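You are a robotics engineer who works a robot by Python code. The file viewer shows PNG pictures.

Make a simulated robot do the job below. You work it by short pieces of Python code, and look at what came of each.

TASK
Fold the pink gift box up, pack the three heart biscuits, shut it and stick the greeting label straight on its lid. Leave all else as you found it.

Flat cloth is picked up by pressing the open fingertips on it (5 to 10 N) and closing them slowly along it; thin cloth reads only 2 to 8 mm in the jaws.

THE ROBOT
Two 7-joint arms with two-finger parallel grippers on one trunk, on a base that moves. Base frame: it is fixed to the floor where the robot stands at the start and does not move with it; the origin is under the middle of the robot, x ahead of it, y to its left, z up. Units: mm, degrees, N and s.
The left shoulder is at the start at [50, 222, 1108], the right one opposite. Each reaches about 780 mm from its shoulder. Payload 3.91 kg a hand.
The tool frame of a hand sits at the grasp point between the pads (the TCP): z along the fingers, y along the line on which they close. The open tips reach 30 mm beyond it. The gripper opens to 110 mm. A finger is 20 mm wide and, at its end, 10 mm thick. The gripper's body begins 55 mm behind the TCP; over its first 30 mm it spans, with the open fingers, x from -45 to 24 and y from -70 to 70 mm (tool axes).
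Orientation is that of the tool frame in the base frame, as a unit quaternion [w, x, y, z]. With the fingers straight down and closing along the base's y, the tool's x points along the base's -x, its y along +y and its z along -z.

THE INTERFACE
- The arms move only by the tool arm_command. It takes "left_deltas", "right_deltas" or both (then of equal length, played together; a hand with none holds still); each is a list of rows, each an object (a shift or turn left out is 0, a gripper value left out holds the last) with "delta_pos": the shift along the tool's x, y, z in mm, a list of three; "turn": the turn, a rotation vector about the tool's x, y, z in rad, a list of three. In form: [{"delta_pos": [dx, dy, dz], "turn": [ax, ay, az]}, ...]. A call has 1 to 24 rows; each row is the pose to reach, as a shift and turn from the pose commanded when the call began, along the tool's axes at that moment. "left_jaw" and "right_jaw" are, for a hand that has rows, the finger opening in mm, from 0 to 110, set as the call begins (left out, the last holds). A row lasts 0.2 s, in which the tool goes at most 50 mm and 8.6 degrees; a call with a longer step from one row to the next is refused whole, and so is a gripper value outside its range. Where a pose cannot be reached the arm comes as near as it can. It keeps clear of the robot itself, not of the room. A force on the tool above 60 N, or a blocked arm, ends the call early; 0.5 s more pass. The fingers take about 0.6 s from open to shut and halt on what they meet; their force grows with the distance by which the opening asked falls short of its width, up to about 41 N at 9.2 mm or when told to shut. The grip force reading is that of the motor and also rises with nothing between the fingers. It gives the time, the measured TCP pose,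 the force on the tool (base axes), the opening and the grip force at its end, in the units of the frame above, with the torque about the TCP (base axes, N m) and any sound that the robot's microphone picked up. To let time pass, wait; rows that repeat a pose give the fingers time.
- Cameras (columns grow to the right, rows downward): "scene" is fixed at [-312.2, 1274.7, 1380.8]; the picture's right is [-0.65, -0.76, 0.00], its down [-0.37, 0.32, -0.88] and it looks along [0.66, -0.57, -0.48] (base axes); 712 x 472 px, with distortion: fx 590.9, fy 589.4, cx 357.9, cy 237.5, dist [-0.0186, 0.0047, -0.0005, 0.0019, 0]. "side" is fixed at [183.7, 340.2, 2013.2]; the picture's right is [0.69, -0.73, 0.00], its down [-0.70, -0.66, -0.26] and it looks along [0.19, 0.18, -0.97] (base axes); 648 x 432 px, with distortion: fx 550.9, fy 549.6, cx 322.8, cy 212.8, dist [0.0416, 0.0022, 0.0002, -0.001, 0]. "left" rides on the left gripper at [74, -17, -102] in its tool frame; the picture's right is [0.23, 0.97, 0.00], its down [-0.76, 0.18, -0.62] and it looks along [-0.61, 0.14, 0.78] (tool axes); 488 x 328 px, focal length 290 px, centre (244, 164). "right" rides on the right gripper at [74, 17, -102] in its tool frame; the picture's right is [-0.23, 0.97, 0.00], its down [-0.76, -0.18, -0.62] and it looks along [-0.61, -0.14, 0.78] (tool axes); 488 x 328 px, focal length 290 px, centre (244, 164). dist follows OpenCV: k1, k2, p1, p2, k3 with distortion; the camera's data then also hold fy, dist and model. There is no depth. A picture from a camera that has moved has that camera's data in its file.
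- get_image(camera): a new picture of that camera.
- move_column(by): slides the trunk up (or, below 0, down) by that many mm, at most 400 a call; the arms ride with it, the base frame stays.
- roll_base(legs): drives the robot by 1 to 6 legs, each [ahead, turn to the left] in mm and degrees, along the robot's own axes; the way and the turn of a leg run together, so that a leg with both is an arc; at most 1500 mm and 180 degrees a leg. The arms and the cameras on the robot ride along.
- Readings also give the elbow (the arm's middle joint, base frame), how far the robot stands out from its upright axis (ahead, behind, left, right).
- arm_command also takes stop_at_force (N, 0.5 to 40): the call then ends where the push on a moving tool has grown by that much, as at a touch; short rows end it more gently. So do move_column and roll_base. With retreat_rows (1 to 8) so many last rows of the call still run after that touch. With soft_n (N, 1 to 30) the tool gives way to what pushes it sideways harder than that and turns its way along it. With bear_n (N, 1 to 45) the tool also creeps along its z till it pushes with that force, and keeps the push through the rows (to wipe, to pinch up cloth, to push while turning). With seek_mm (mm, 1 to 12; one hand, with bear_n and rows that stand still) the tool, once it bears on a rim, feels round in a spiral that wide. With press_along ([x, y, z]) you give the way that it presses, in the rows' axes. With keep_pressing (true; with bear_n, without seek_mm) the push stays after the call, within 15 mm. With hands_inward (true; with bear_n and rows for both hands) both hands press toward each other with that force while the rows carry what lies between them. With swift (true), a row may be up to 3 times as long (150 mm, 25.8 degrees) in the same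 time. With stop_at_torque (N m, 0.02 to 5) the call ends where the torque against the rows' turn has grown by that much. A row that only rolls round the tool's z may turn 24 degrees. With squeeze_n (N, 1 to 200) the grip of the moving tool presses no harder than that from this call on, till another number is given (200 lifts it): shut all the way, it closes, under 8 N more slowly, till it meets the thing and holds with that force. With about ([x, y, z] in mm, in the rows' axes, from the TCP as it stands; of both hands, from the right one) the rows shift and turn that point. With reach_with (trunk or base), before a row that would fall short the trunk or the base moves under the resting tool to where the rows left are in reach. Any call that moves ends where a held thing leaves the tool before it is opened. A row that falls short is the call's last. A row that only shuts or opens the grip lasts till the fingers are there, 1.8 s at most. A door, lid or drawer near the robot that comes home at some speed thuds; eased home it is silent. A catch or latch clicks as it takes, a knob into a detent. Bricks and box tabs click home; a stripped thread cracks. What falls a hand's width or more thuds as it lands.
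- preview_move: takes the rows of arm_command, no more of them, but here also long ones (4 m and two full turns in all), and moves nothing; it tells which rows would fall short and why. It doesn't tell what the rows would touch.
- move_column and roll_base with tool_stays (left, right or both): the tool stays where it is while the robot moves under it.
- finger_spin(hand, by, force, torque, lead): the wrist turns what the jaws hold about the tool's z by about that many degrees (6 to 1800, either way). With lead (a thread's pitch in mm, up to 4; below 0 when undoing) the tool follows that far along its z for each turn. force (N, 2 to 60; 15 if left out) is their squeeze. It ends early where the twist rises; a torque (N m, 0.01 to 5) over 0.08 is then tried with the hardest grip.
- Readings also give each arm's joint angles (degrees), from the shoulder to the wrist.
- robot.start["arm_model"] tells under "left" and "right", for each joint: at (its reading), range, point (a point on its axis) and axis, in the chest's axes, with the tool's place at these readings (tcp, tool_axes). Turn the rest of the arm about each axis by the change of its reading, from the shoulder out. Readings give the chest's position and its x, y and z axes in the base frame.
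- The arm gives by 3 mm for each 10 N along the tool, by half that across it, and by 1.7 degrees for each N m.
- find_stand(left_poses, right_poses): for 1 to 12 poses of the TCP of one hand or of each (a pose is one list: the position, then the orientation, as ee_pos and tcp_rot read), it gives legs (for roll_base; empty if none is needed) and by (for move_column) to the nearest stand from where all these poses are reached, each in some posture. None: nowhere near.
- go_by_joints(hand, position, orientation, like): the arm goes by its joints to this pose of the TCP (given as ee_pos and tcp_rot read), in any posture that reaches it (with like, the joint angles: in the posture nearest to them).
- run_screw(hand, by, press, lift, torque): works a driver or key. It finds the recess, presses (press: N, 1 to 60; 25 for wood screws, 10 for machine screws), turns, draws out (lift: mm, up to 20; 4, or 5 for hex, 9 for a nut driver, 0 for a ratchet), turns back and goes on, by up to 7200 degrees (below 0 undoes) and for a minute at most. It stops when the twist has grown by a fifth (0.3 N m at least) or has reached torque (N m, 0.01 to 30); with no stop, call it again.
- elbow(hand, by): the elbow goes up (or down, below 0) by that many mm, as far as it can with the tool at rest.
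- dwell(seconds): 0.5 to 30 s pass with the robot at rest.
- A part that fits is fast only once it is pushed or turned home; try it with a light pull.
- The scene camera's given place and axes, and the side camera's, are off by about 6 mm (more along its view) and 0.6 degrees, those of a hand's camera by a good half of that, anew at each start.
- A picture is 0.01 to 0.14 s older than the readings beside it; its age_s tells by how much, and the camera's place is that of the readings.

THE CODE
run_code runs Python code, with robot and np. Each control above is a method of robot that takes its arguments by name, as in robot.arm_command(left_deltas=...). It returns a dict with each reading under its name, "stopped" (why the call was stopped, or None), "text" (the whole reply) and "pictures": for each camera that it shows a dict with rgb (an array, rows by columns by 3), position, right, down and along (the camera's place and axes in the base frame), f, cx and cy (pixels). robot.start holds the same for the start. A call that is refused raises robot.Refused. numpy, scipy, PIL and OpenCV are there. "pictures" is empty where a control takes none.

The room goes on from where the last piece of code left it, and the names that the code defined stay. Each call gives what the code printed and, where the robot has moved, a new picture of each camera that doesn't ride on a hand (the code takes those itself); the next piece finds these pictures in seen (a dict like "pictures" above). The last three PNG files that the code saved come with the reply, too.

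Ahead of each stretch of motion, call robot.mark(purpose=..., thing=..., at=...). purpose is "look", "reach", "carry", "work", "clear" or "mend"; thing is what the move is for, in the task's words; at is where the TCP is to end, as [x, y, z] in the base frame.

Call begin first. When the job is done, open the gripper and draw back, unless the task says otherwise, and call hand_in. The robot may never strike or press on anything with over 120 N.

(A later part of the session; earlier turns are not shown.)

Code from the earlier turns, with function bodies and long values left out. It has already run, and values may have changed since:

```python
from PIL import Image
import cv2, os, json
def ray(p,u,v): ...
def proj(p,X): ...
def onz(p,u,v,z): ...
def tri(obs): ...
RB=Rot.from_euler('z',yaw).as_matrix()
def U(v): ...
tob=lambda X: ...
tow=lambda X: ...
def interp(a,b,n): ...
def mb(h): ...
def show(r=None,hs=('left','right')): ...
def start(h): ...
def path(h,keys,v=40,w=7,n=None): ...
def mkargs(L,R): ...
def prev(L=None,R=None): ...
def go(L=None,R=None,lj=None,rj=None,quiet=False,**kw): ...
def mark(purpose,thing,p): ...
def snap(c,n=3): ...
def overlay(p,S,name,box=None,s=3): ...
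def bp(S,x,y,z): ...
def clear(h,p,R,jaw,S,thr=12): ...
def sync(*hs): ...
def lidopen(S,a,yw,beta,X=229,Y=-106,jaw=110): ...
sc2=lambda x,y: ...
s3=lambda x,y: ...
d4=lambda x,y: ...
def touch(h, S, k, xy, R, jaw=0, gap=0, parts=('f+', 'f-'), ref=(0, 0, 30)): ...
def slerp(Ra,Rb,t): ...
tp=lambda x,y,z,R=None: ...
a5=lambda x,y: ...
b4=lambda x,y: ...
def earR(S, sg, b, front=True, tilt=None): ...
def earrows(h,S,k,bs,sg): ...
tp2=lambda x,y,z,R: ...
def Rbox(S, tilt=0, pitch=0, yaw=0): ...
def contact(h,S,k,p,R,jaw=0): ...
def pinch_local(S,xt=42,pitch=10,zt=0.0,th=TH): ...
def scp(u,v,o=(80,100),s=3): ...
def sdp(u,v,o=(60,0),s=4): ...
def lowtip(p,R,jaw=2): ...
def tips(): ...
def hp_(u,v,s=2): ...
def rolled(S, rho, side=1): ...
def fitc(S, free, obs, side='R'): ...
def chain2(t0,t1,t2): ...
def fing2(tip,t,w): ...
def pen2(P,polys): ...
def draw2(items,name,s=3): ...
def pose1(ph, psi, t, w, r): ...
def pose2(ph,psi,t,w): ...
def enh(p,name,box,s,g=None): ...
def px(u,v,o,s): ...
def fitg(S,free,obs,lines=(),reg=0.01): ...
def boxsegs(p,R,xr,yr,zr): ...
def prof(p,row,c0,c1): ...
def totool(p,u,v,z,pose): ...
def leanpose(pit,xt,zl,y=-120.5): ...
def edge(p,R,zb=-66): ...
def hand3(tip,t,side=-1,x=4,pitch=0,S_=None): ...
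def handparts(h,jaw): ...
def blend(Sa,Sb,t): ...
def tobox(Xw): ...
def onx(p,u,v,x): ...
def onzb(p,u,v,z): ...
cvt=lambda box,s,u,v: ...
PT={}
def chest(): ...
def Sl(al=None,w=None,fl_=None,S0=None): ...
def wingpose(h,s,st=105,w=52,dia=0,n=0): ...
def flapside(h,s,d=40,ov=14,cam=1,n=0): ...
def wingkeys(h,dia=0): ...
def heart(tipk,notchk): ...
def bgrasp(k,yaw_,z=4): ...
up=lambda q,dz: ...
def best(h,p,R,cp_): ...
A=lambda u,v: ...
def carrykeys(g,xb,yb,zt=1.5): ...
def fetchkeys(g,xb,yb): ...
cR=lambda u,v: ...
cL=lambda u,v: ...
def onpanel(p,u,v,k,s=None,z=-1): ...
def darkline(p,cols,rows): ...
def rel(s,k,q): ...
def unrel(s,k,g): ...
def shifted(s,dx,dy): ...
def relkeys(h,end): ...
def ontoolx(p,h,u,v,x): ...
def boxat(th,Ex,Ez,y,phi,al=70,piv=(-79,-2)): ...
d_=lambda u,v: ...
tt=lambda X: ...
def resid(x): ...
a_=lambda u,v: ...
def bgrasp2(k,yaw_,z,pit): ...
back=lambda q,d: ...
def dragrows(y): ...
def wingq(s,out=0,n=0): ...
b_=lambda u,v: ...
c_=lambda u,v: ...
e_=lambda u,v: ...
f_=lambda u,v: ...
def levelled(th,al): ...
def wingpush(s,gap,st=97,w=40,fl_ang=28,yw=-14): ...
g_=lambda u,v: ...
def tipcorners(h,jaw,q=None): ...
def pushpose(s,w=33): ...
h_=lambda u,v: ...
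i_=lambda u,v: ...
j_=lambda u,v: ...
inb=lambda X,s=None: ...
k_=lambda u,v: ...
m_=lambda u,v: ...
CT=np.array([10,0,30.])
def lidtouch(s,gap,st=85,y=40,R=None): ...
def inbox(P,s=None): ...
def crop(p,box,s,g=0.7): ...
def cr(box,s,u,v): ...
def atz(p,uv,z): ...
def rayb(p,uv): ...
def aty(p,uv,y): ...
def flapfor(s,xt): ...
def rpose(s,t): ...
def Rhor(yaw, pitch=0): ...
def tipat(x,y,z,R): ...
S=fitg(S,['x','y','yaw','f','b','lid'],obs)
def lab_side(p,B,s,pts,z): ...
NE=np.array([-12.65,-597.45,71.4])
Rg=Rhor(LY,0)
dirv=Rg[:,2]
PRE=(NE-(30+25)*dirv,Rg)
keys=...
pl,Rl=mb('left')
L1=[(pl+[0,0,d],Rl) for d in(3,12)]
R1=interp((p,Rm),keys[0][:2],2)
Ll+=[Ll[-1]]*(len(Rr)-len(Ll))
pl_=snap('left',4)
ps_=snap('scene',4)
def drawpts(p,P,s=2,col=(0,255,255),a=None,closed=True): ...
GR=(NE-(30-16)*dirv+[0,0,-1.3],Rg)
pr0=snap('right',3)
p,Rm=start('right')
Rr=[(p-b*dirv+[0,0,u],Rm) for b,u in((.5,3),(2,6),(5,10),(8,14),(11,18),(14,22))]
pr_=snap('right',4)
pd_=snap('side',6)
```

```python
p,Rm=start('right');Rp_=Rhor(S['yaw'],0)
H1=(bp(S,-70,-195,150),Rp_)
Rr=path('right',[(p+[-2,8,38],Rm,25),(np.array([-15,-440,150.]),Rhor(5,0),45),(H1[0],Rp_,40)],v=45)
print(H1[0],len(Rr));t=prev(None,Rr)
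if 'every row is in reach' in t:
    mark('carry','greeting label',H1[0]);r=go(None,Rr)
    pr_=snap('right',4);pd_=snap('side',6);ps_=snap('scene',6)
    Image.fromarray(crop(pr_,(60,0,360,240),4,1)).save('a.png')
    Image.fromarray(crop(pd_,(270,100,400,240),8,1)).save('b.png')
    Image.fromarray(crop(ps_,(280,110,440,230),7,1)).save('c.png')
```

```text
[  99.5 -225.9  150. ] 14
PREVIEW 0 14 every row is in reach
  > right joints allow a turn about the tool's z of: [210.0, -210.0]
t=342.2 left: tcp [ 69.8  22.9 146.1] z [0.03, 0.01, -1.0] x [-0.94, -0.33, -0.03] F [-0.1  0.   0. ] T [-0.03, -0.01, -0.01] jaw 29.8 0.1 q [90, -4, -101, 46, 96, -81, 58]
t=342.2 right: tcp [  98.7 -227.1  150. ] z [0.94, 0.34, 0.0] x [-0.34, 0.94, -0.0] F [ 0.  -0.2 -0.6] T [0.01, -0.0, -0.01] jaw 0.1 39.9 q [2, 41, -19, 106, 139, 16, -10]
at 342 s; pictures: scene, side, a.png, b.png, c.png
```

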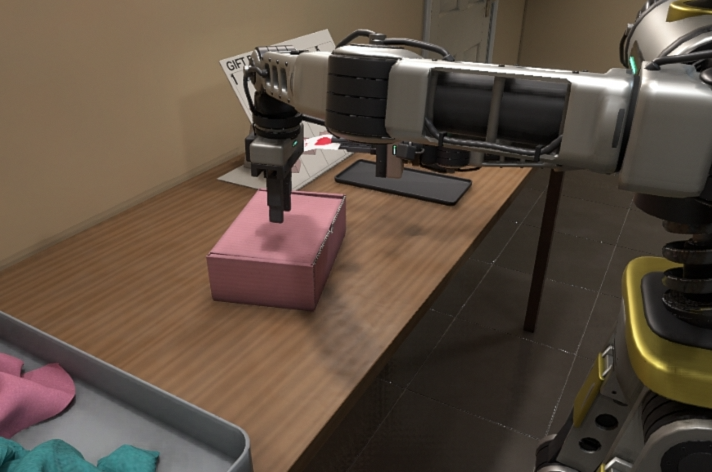

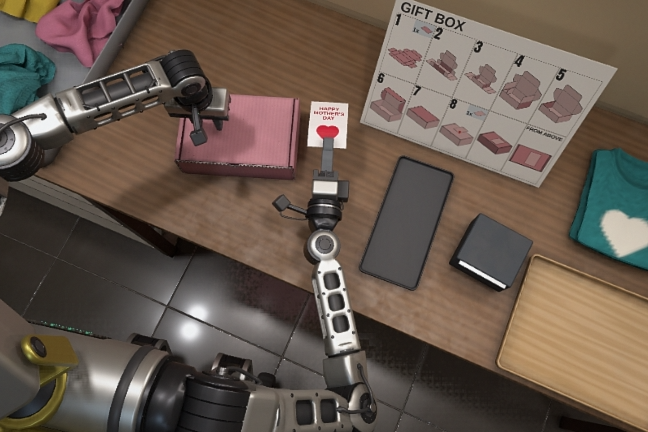

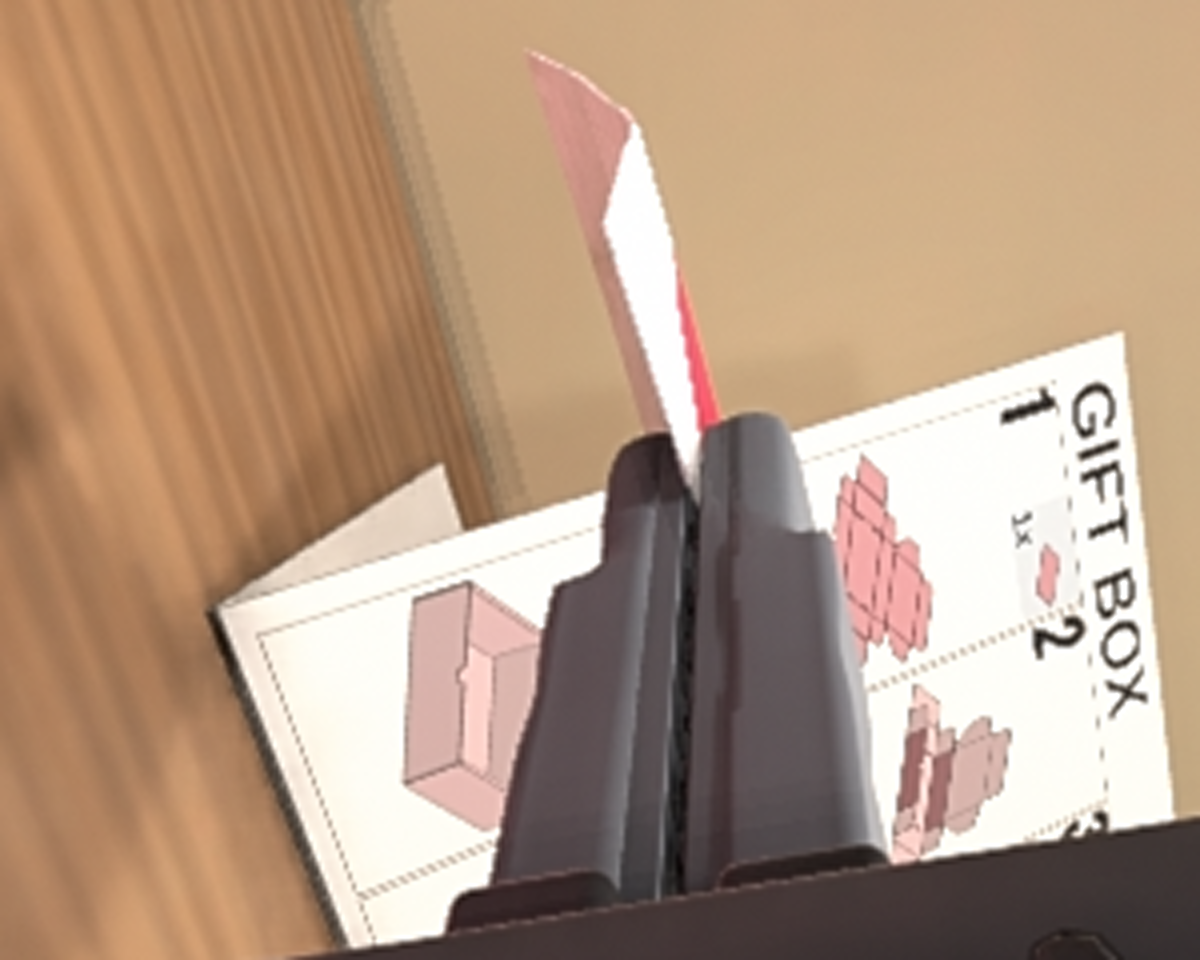

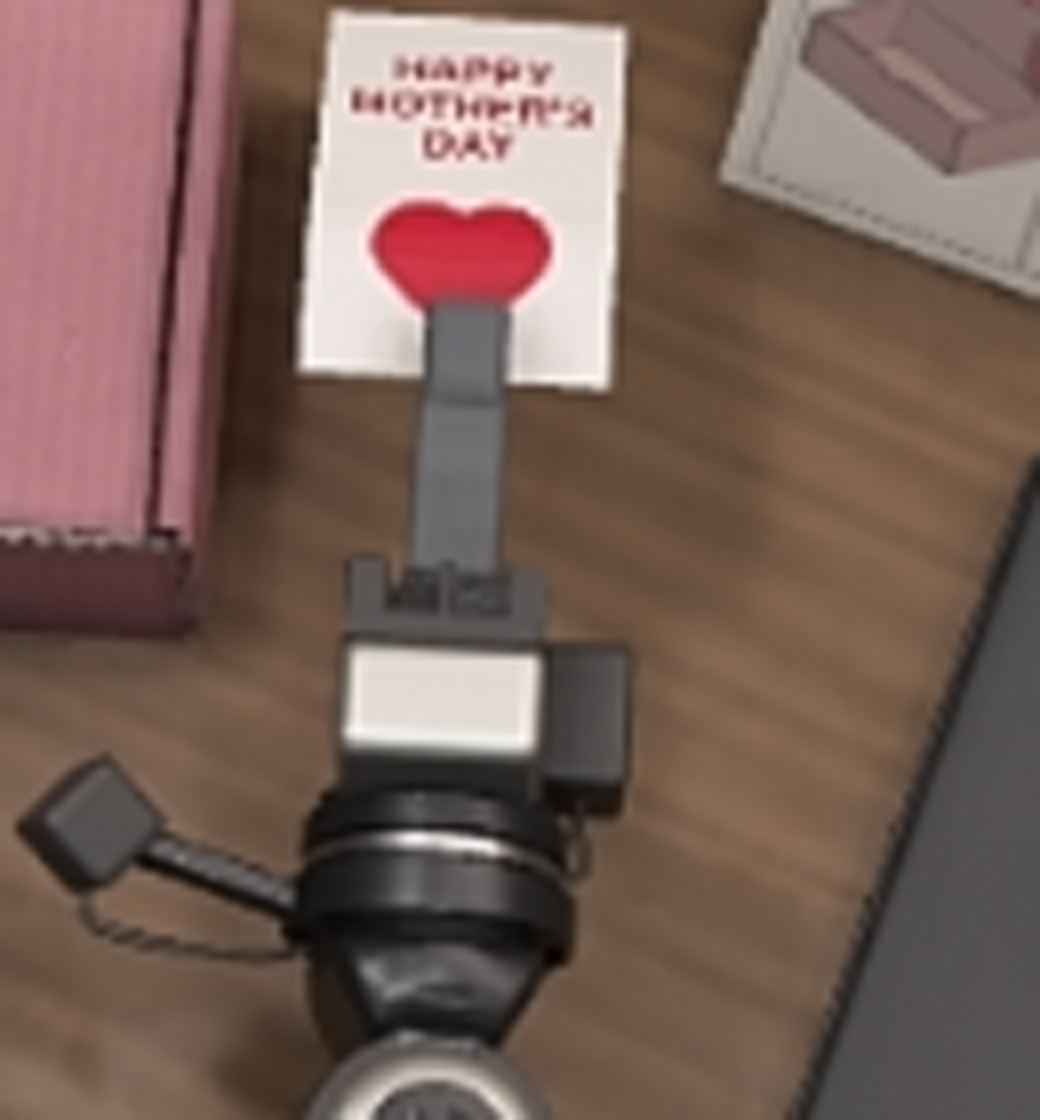

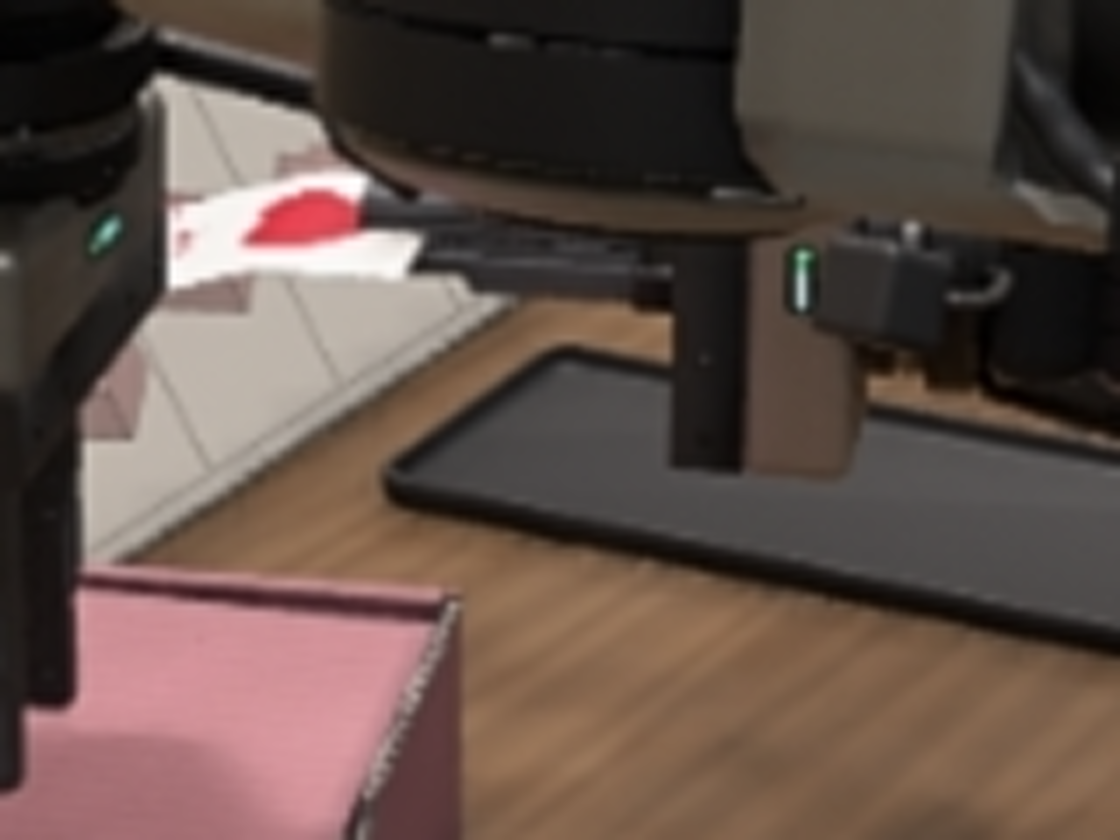

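```python
p,Rm=mb('right')
for nm,a,b in(('FL',(526,47),(332,10)),('NL',(605,220),(299,371))):
    X,e=tri([(pr_,*cr((60,0),4,*a)),(pd_,*cr((270,100),8,*b))]);X=tob(X);print(nm,inbox(X),'tool',Rm.T@(X-p),e)
# profile of the left edge in the tool frame
def ontoolx(P,uv,xt,q):
    o,r=ray(P,*uv);o=q[1].T@(tob(o)-q[0]);r=q[1].T@(RB.T@r);return o+r*(xt-o[0])/r[0]
for a in[(605,220),(618,170),(632,125),(625,108),(600,90),(575,70),(526,47)]: print(a,ontoolx(pr_,cr((60,0),4,*a),39,(p,Rm)))
def edgefit(P,A,B,z,w=5,n=24,sign=None,chan=None,trim=.12):
    # subpixel edge between table-frame points A and B; returns the points found, on height z
    im=P['rgb'].astype(np.float32);im=im.mean(2) if chan is None else im@np.array(chan,np.float32)
    a,b=proj(P,np.array([tow(A),tow(B)]));d=U(b-a);nn=np.array([-d[1],d[0]]);out=[];s=np.arange(-w,w+.01,.1)
    for t in np.linspace(trim,1-trim,n):
        c=a+(b-a)*t;q=(c[None,None]+s[:,None,None]*nn+np.linspace(-1,1,3)[None,:,None]*d).astype(np.float32)
        v=cv2.remap(im,q[...,0],q[...,1],cv2.INTER_CUBIC).mean(1);v=np.convolve(v,np.ones(5)/5,'same');g=np.gradient(v);g[:4]=0;g[-4:]=0
        g=np.abs(g) if sign is None else np.clip(sign*g,0,None);i=g.argmax();m=slice(max(0,i-10),i+11);o=(s[m]*g[m]**2).sum()/(g[m]**2).sum()
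        out.append(tob(onz(P,*(c+o*nn),tow([0,0,z])[2])))
    return np.array(out)
def lineang(Q):
    Q=Q[:,:2];c=Q.mean(0)
    for _ in range(3):
        u=np.linalg.svd(Q-c)[2][0];e=(Q-c)@[-u[1],u[0]];k=np.abs(e)<max(2.2*e.std(),.3);Q=Q[k];c=Q.mean(0)
    return round((np.degrees(np.arctan2(u[1],u[0]))+45)%90-45,2),round(e.std(),2),np.round(inbox(np.r_[c,78])[0][:2],1)
print('back edge',lineang(edgefit(pd_,bp(S,79,10,78),bp(S,79,-110,78),78,3,chan=[0,0,1])))
print('front foot',lineang(edgefit(pd_,bp(S,-80,118,-2),bp(S,-80,-118,-2),-2,3,n=40,chan=[0,1,0])))
print('scene left foot',lineang(edgefit(ps_,bp(S,80,123,-2),bp(S,-80,123,-2),-2,3,chan=[0,1,0])))
print('scene back top',lineang(edgefit(ps_,bp(S,79,110,78),bp(S,79,-110,78),78,3,chan=[0,0,1])))
print('scene left top',lineang(edgefit(ps_,bp(S,78,123,80),bp(S,-78,123,80),80,2,chan=[0,0,1])))
pl_=snap('left',4)
print('left cam back edge',lineang(edgefit(pl_,bp(S,79,-10,78),bp(S,79,-100,78),78,12,chan=[0,0,1])))
Cn=lab_side(pd_,(270,100),8,[(299,371),(611,391)],150);print('label near edge',inbox(Cn),lineang(edgefit(pd_,Cn[0],Cn[1],150,2,n=40,chan=[0,0,1],trim=.05)))
Cf=lab_side(pd_,(270,100),8,[(332,10),(628,27)],115);print('label far edge',inbox(Cf),lineang(edgefit(pd_,Cf[0],Cf[1],115,2,n=30,chan=[0,0,1],trim=.05)))
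print('hand yaw',np.degrees(np.arctan2(Rm[1,2],Rm[0,2])),'roll',np.degrees(np.arcsin(Rm[2,0])),inbox(p))
```

```text
FL [[  52.7 -154.3  124.3]] tool [ 41.  -25.7 124. ] [np.float64(0.2956095602309055), np.float64(0.29560956023074675)]
NL [[ -58.3 -154.6  149. ]] tool [41.2 -0.9 13. ] [np.float64(0.5319525970369203), np.float64(0.5319525970371424)]
(605, 220) [39.  -2.5 22.5]
(618, 170) [39.  -2.6 40.2]
(632, 125) [39.  -2.4 59.8]
(625, 108) [39.  -4.2 70.2]
(600, 90) [39.  -9.2 85.7]
(575, 70) [ 39.  -15.3 105.6]
(526, 47) [ 39.  -28.8 139.4]
back edge (np.float64(19.7), np.float64(0.28), array([ 80.6, -49.9]))
front foot (np.float64(20.12), np.float64(0.4), array([-80.4,   0. ]))
scene left foot (np.float64(20.0), np.float64(0.33), array([ -1.3, 124.6]))
scene back top (np.float64(20.0), np.float64(0.08), array([80.4,  7.1]))
scene left top (np.float64(17.68), np.float64(1.44), array([ -1.7, 125.8]))
left cam back edge (np.float64(20.09), np.float64(0.09), array([ 81.1, -56.5]))
label near edge [[ -58.9 -155.2  150. ]
 [ -58.8 -232.3  150. ]] (np.float64(20.15), np.float64(0.66), array([ -58.4, -193.3]))
label far edge [[  57.4 -154.1  115. ]
 [  58.1 -231.5  115. ]] (np.float64(20.29), np.float64(0.17), array([  57.7, -193.5]))
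hand yaw 19.970834812064968 roll -0.07335321510086161 [[ -71.1 -195.9  150. ]]
at 342 s; pictures: none, as the robot has not moved
```

```python
S['yaw']=19.95;S['y']+=0.7
sync('left')
pc_,Rc_=start('right');pm,Rm=mb('right');print('cmd-meas',inbox(pc_)-inbox(pm),np.degrees(np.arctan2(Rc_[1,2],Rc_[0,2])))
YL=-17.;HY=S['yaw']-0.4
Rh=Rhor(HY,5);HOV=(bp(S,-62,YL-2.4,123),Rh)
Rr=path('right',[(bp(S,-66,-80,138),Rhor(HY,3),40),(HOV[0],Rh,25)],v=40)
Rv=Rbox(S,0,0);Ll=path('left',[(bp(S,42,YL,158),Rv)],v=25);Ll+=[Ll[-1]]*(len(Rr)-len(Ll))
t=prev(Ll,Rr)
if 'every row is in reach' in t:
    mark('carry','greeting label',HOV[0]);r=go(Ll,Rr)
    pr_=snap('right',4);pd_=snap('side',6);ps_=snap('scene',6);pl_=snap('left',4)
    Image.fromarray(np.hstack([crop(pr_,(0,0,488,328),2,1),crop(pl_,(0,0,488,328),2,1)])).save('a.png')
    Image.fromarray(crop(pd_,(165,75,315,200),8,1)).save('b.png')
    Image.fromarray(crop(ps_,(180,130,400,340),5,1)).save('c.png')
    for h in('left','right'): p,Rm=mb(h);print(h,inbox(p),'yaw',np.degrees(np.arctan2(Rm[1,2],Rm[0,2])))
```

```text
cmd-meas [[1.1 0.9 0. ]] 19.669692443598336
PREVIEW 7 7 left hand would fall short: row 3, 4, 5, 6, 7 (row 3: joint 2 at its end (1 is at the shoulder); short by 23.0 mm and 1.0 degrees; no clear posture reaches the last pose from here; it does with the base 200.0 mm ahead and 0.0 to the left; with reach_with the robot looks for a place from which the rows are in reach)
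at 342 s; pictures: scene, side
```

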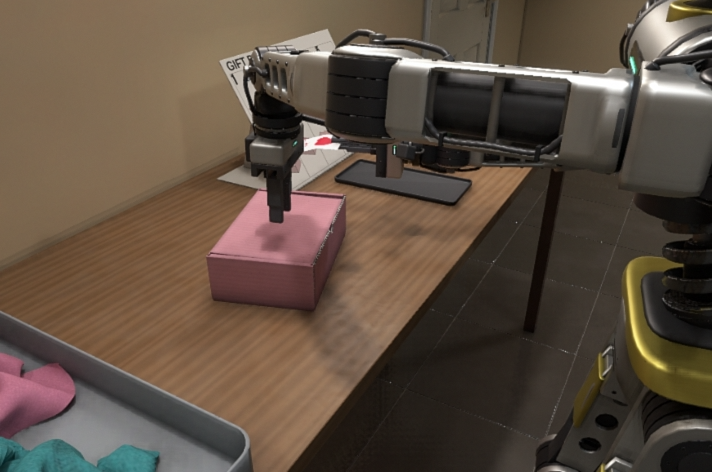

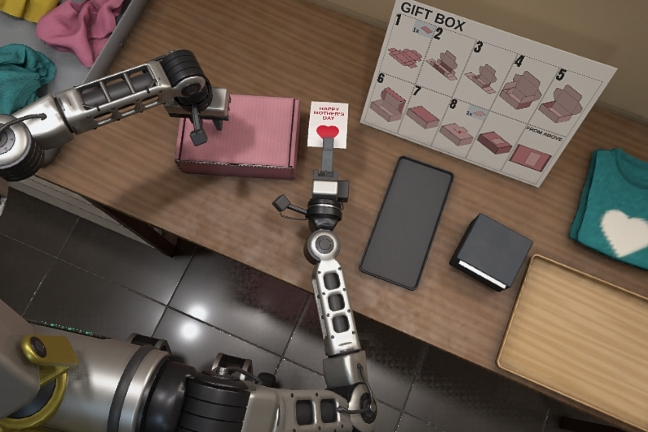

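```python
def lid_z(x): return 78.3-(79-x)*np.tan(np.radians(1.75))
def dab(x,y,h,R): return (bp(S,x,y,lid_z(x)+h)-R@CT,R)
res={}
for yaw in(0,-20,-37):
    for pit in(12,18,24,30):
        R_=Rbox(S,0,pit,yaw);q=[dab(42,-12,45,R_),dab(42,-12,0,R_),dab(0,-12,0,R_),dab(-45,-12,0,R_)]
        t=robot.preview_move(**mkargs(q,None))['text'];res[yaw,pit]=t;print(yaw,pit,t[:150])
```

```text
0 12 left hand would fall short: row 1, 2 (row 1: joint 2 at its end (1 is at the shoulder); short by 37.0 mm and 4.0 degrees; another posture of the arm r
0 18 left hand would fall short: row 1, 2 (row 1: joint 2 at its end (1 is at the shoulder); short by 16.0 mm and 3.0 degrees; another posture of the arm r
0 24 every row is in reach
0 30 every row is in reach
-20 12 left hand would fall short: row 1, 2 (row 1: joint 2 at its end (1 is at the shoulder); short by 32.0 mm and 8.0 degrees; another posture of the arm r
-20 18 left hand would fall short: row 2 (row 2: joint 2 at its end (1 is at the shoulder); short by 17.0 mm and 0.0 degrees; another posture of the arm reac
-20 24 every row is in reach
-20 30 every row is in reach
-37 12 left hand would fall short: row 1, 2 (row 1: joint 2 at its end (1 is at the shoulder); short by 28.0 mm and 12.0 degrees; another posture of the arm 
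-37 18 every row is in reach
-37 24 every row is in reach
-37 30 every row is in reach
at 342 s; pictures: scene, side
```

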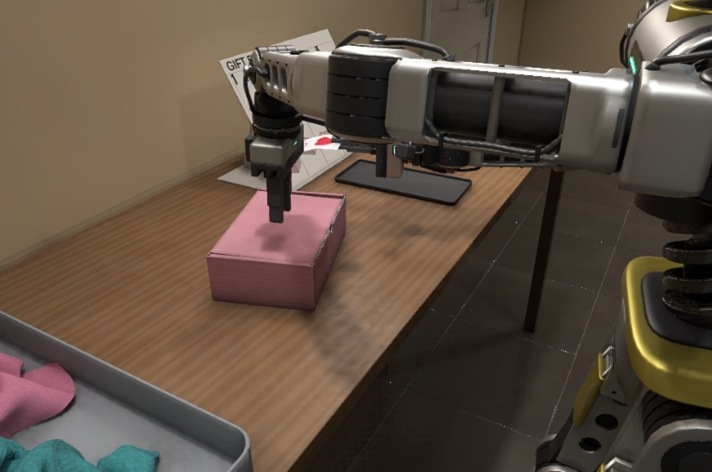

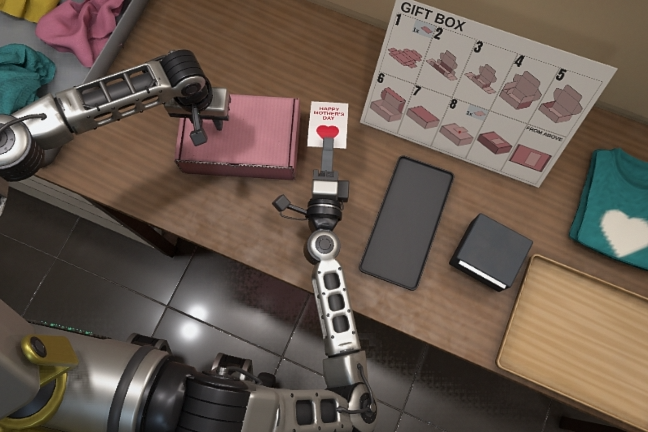

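```python
from scipy.spatial import cKDTree
def cloud(h,q,j): return np.vstack([q[0]+v@q[1].T for v in handparts(h,j).values()])
def gap2(a,b): return cKDTree(cloud('left',a,30)).query(cloud('right',b,4))[0].min().round()
RD=Rbox(S,0,25,-20);LH=dab(42,-14,50,RD);FIN=(bp(S,-67,YL-2.4,94.5),Rh)
Ll=path('left',[LH],v=25);n=max(len(Ll),len(Rr)+1);Ll=path('left',[LH],n=min(n,len(Ll)+1));Rr=path('right',[(bp(S,-66,-80,138),Rhor(HY,3),40),(HOV[0],Rh,25)],n=n);Ll+=[Ll[-1]]*(len(Rr)-len(Ll))
print([gap2(a,b) for a,b in zip(Ll,Rr)],gap2(dab(42,-14,0,RD),FIN),gap2(dab(42,-14,-5,RD),back(FIN,35)),gap2(dab(-45,-14,0,RD),back(FIN,35)),gap2(dab(-45,-14,0,RD),back(FIN,100)))
print([np.round(inbox(tipcorners('left',30,a))[:,2].min()) for a in Ll],clear('right',*FIN,0,Sl(-1.75),8))
t=prev(Ll,Rr)
if 'every row is in reach' in t and min(gap2(a,b) for a,b in zip(Ll,Rr))>20:
    mark('carry','greeting label',HOV[0]);r=go(Ll,Rr)
    pr_=snap('right',4);pd_=snap('side',6);ps_=snap('scene',6);pl_=snap('left',4)
    Image.fromarray(np.hstack([crop(pr_,(0,0,488,328),2,1),crop(pl_,(0,0,488,328),2,1)])).save('a.png')
    Image.fromarray(crop(pd_,(165,75,315,200),8,1)).save('b.png')
    Image.fromarray(crop(ps_,(180,130,400,340),5,1)).save('c.png')
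    for h in('left','right'): p,Rm=mb(h);print(h,inbox(p),'yaw',np.degrees(np.arctan2(Rm[1,2],Rm[0,2])))
```

```text
[np.float64(127.0), np.float64(101.0), np.float64(82.0), np.float64(66.0), np.float64(50.0), np.float64(40.0), np.float64(39.0), np.float64(40.0)] 24.0 41.0 1.0 29.0
[np.float64(116.0), np.float64(118.0), np.float64(120.0), np.float64(122.0), np.float64(124.0), np.float64(126.0), np.float64(127.0), np.float64(127.0)] [('f-', 'f', 1), ('f-', 'lid', 4), ('f-', 'flap', 6)]
PREVIEW 8 8 every row is in reach
  > left joints allow a turn about the tool's z of: [210.0, -120.0]
  > right joints allow a turn about the tool's z of: [90.0, -220.0]
t=344.3 left: tcp [140.1 -16.5 157.1] z [0.42, -0.0, -0.91] x [-0.91, 0.0, -0.42] F [ 0.8 -0.7  0.9] T [0.02, 0.02, 0.01] jaw 29.8 0.1 q [89, -10, -103, 41, 82, -62, 46]
t=344.3 right: tcp [ 46.8 -59.2 122.6] z [0.94, 0.34, -0.08] x [-0.34, 0.94, -0.0] F [-0.6  0.2  0. ] T [0.04, -0.01, 0.01] jaw 0.0 39.6 q [10, 22, -40, 107, 135, 38, -24]
left [[ 38.5 -12.4 157.1]] yaw -0.03573728099944096
right [[-63.9 -20.6 122.6]] yaw 19.643868301581268
at 344 s; pictures: scene, side, a.png, b.png, c.png
```

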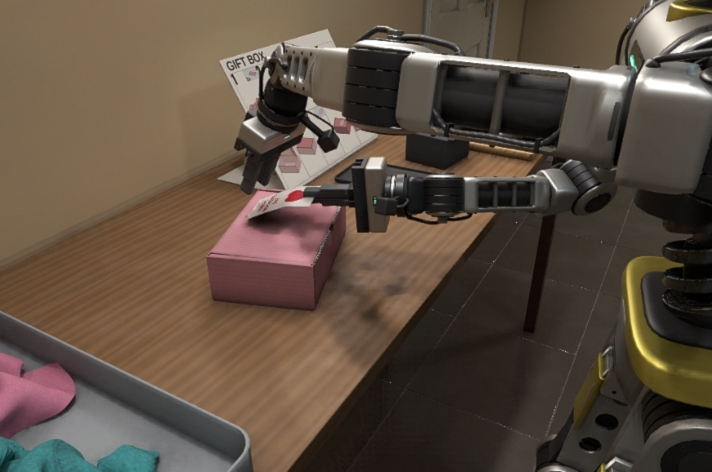

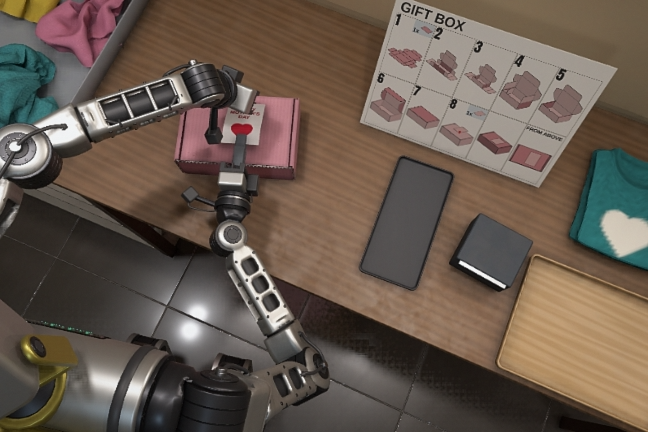

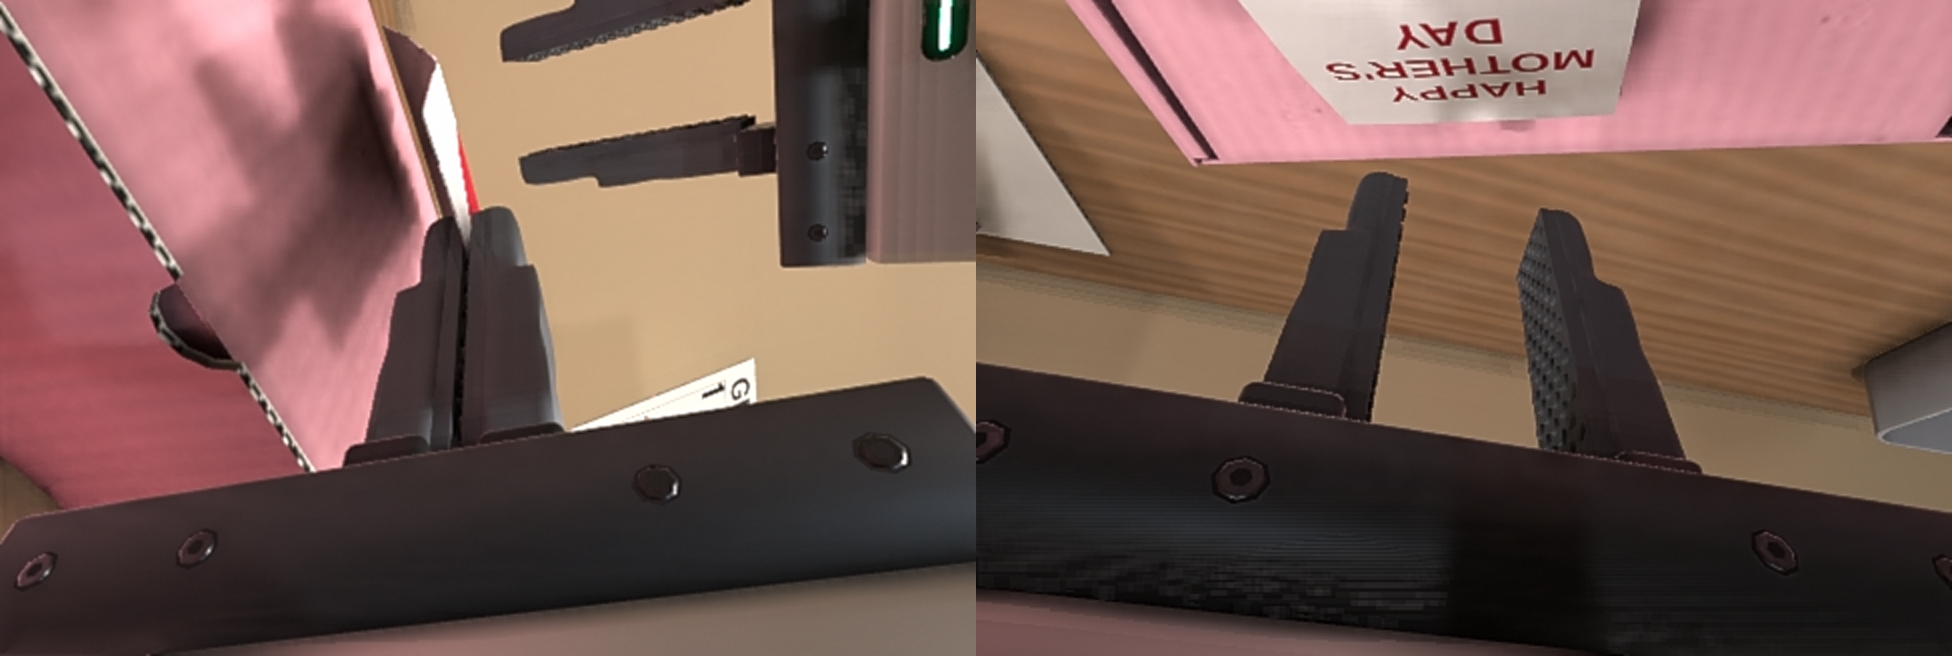

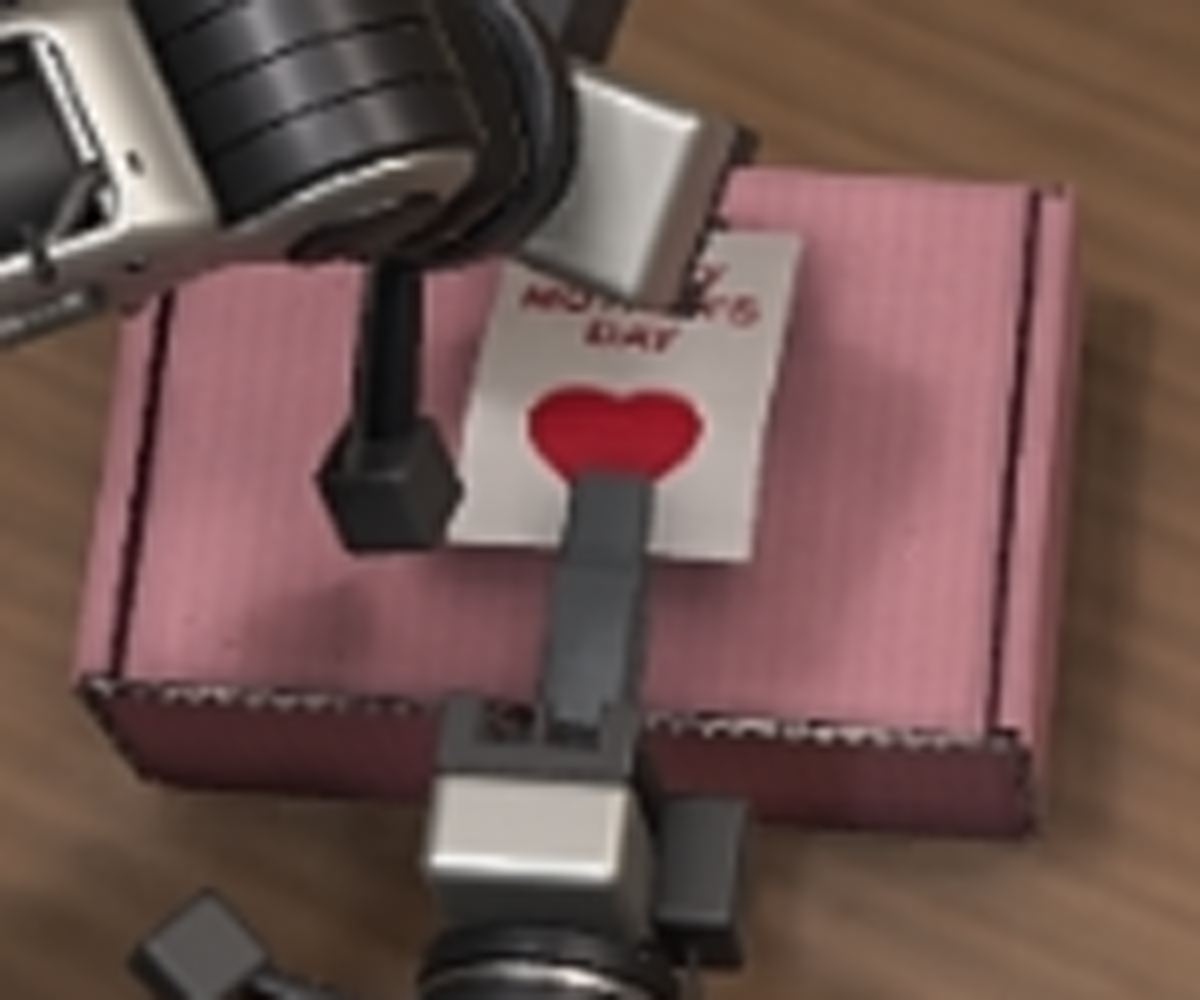

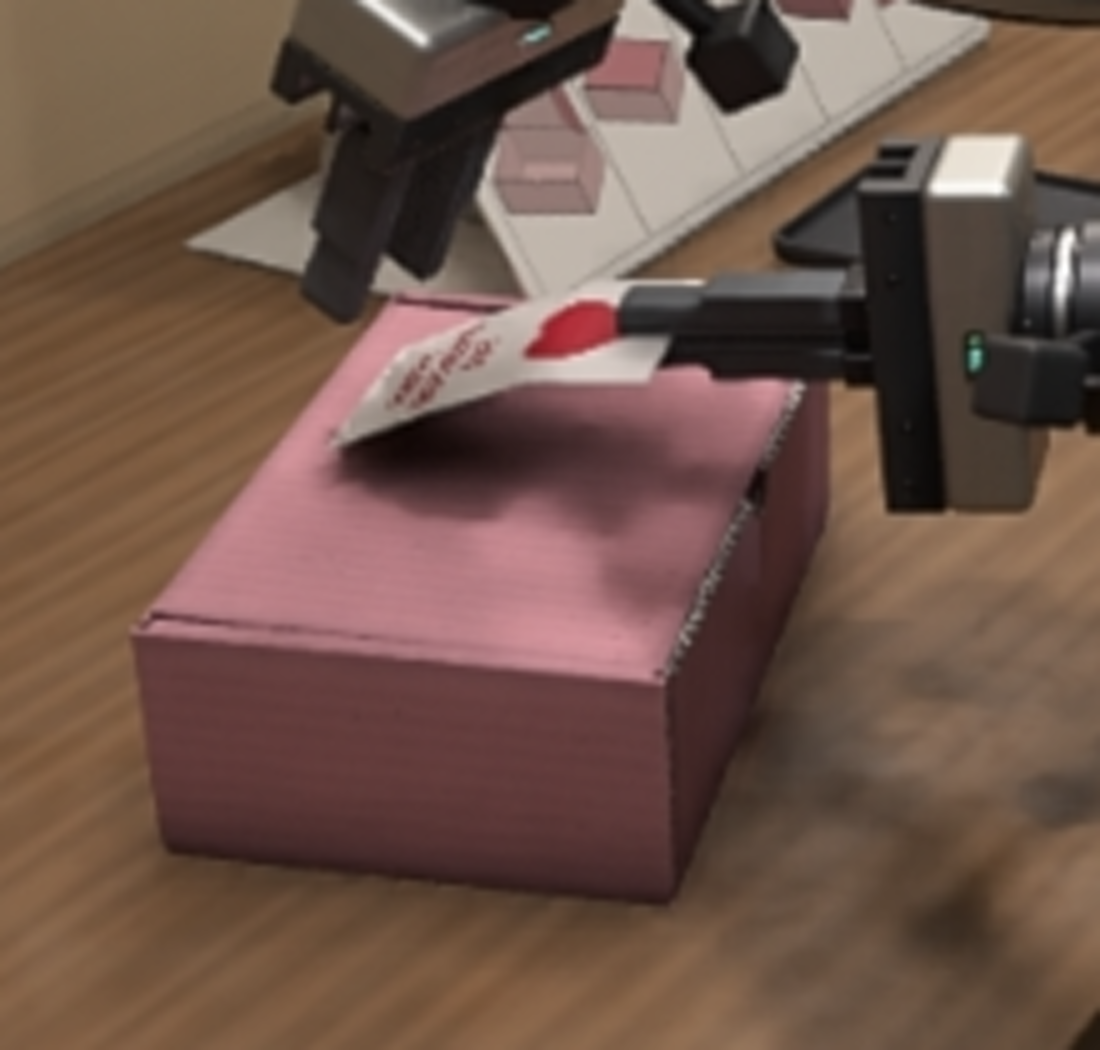

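```python
Ps=[]
for nm,a,b in(('FL',(1616-976,114),(331,448)),('FR',(1347-976,125),(403,350))):
    X,e=tri([(pl_,*cr((0,0),2,*a)),(ps_,*cr((180,130),5,*b))]);X=tob(X);Ps.append(X);print(nm,inbox(X),e)
zz=(Ps[0][2]+Ps[1][2])/2;Cf=lab_side(pl_,(0,0),2,[(1616-976,114),(1347-976,125)],zz)
print('label far edge',lineang(edgefit(pl_,Cf[0],Cf[1],zz,3,n=30,chan=[0,1,0],trim=.05)))
print('back edge',lineang(edgefit(pl_,bp(S,80,90,78),bp(S,80,-100,78),78,4,n=40,chan=[0,0,1])))
Cn=lab_side(pd_,(165,75),8,[(448,541),(749,561)],121.5);print('near',inbox(Cn))
print(clear('right',bp(S,-67,YL-2.4,96.5),Rhor(HY,7),6,Sl(-1.75),8))
```

```text
FL [[55.  19.5 87.9]] [np.float64(0.236909988556868), np.float64(0.236909988556964)]
FR [[ 56.5 -58.6  86.4]] [np.float64(0.25748740676043935), np.float64(0.25748740676040655)]
label far edge (np.float64(19.77), np.float64(0.21), array([ 56.4, -18.8]))
back edge (np.float64(20.05), np.float64(0.09), array([79.5,  1.4]))
near [[-51.8  21.4 121.5]
 [-52.1 -55.2 121.5]]
[('f-', 'f', 1), ('f-', 'lid', 3), ('f-', 'flap', 5)]
at 344 s; pictures: none, as the robot has not moved
```

```python
HY+=0.2
Rr=[(bp(S,x,YL-2.4,z),Rhor(HY,pt)) for x,z,pt in[(-60.3,118,5),(-59.6,113,5),(-61.5,108,5.3),(-63.2,104,5.6),(-64.6,100,5.8),(-65.6,97.5,6)]]
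Ll=[dab(45,-16,h,RD) for h in(46,39,31,23,15,8)]
t=prev(Ll,Rr)
if 'every row is in reach' in t:
    mark('carry','greeting label',Rr[-1][0]);r=go(Ll,Rr)
    pl0=snap('left',3);ps0=snap('scene',4)
    Cf=[bp(S,59,20,77.5),bp(S,59,-57,77.5)]
    e1=lineang(edgefit(pl0,Cf[0],Cf[1],77.7,8,n=30,chan=[0,1,0],trim=.05));print(e1)
    Image.fromarray(overlay(pl0,Sl(-1.75),None,None,2)).save('a.png');Image.fromarray(crop(ps0,(180,130,400,340),5,1)).save('b.png')
    for h in('left','right'): p,Rm=mb(h);print(h,inbox(p),inbox(p+Rm@CT))
```

```text
PREVIEW 6 6 every row is in reach
  > left joints allow a turn about the tool's z of: [210.0, -130.0]
  > right joints allow a turn about the tool's z of: [90.0, -220.0]
t=345.8 left: tcp [143.4 -18.  114.7] z [0.42, -0.0, -0.91] x [-0.91, 0.0, -0.42] F [-0.5 -0.3 -0.4] T [-0.01, -0.04, 0.04] jaw 29.8 0.0 q [85, -14, -107, 34, 84, -58, 43]
t=345.8 right: tcp [ 43.7 -59.6  97.8] z [0.94, 0.34, -0.1] x [-0.34, 0.94, 0.0] F [ 0.7 -0.2 -0.4] T [0.04, -0.0, -0.03] jaw 0.0 39.7 q [8, 21, -40, 104, 132, 36, -20]
(np.float64(17.41), np.float64(1.48), array([ 59. , -12.9]))
left [[ 41.1 -14.9 114.7]] [[ 44.4 -16.2  83.2]]
right [[-66.8 -20.   97.8]] [[-37.  -10.1  94.7]]
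at 346 s; pictures: scene, side, a.png, b.png
```

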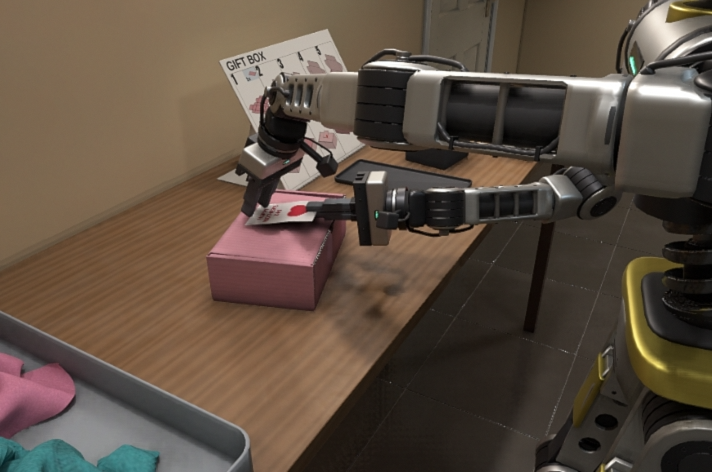

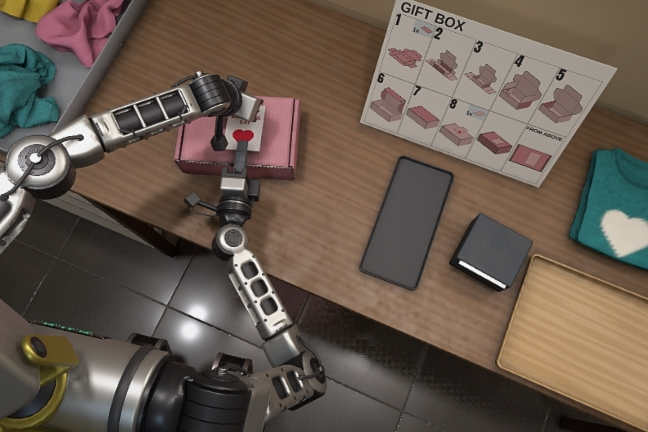

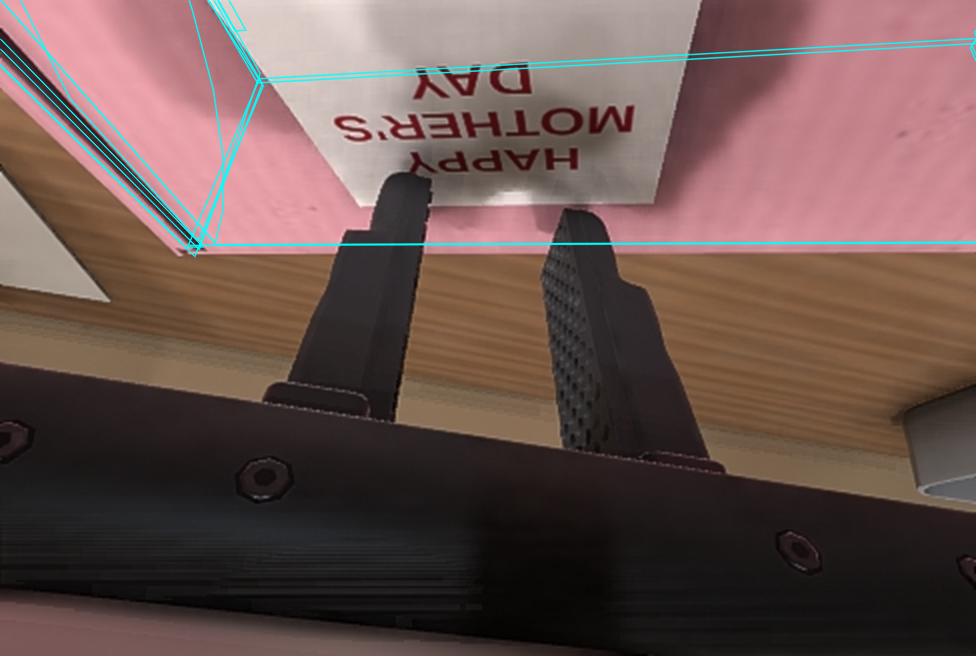

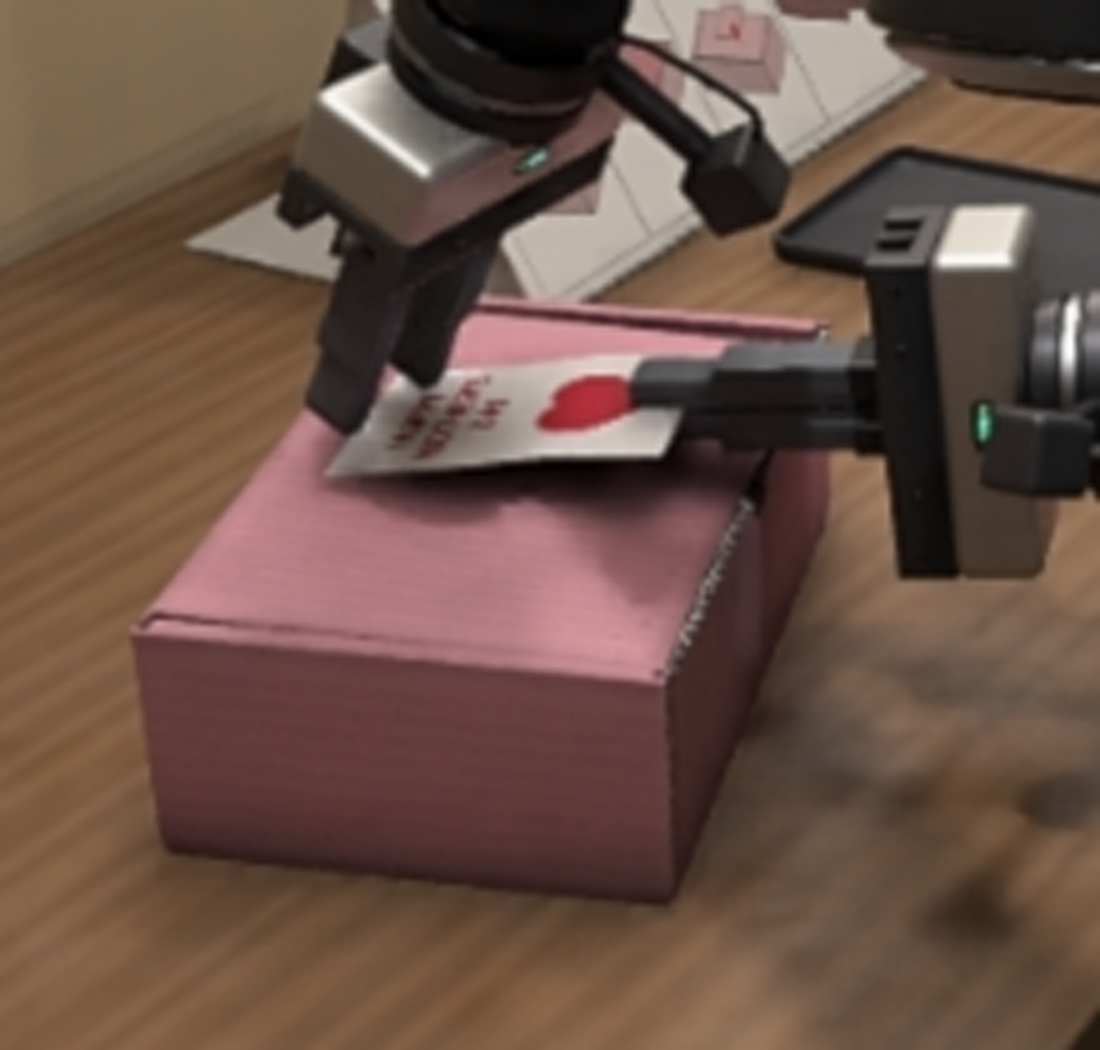

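```python
Cf=lab_side(pl0,(0,0),2,[(654,203),(361,206)],78.2);Cb=lab_side(pl0,(0,0),2,[(960,251),(230,254)],78.5)
for Q in(Cf,Cb): d=Q[0]-Q[1];print(np.degrees(np.arctan2(d[1],d[0]))-90,inbox(Q))
Ll=[dab(44,-16,h,RD) for h in(4,1,-1,-3,-5)]
t=prev(Ll)
if 'every row is in reach' in t:
    mark('work','greeting label',Ll[-1][0]);r=go(Ll,None,stop_at_force=9)
    p,Rm=mb('left');print(inbox(p+Rm@CT))
    pl_=snap('left',3);ps_=snap('scene',4);pr_=snap('right',3)
    Image.fromarray(np.hstack([crop(pr_,(0,0,488,328),2,1),crop(pl_,(0,0,488,328),2,1)])).save('a.png');Image.fromarray(crop(ps_,(180,130,400,340),5,1)).save('b.png')
```

```text
19.56764510868355 [[ 58.6  20.2  78.2]
 [ 58.  -56.4  78.2]]
20.316860886991037 [[  78.8   98.    78.5]
 [  80.1 -108.    78.5]]
PREVIEW 5 0 every row is in reach
STOPPED: stopped in row 5 (left hand): the force on the tool changed by as much as was asked; the commanded pose now lies on the row's line, as far along as the tool got
  > left joints allow a turn about the tool's z of: [210.0, -130.0]
  > stopped in row 5 (left hand): the force on the tool changed by as much as was asked; the commanded pose now lies on the row's line, as far along as the tool got
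t=347.5 left: tcp [141.9 -19.8 109.4] z [0.42, -0.0, -0.91] x [-0.91, 0.01, -0.42] F [-0.2 -0.   0. ] T [-0.02, -0.06, 0.01] jaw 29.8 0.1 q [84, -14, -107, 34, 83, -58, 43]
t=347.5 right: tcp [ 44.4 -59.3  97.5] z [0.94, 0.34, -0.1] x [-0.34, 0.94, 0.0] F [-0.3 -0.4  0.3] T [-0.03, -0.01, -0.07] jaw 0.0 39.4 q [8, 21, -40, 104, 132, 36, -20]
[[ 42.4 -17.2  77.9]]
at 347 s; pictures: scene, side, a.png, b.png
```

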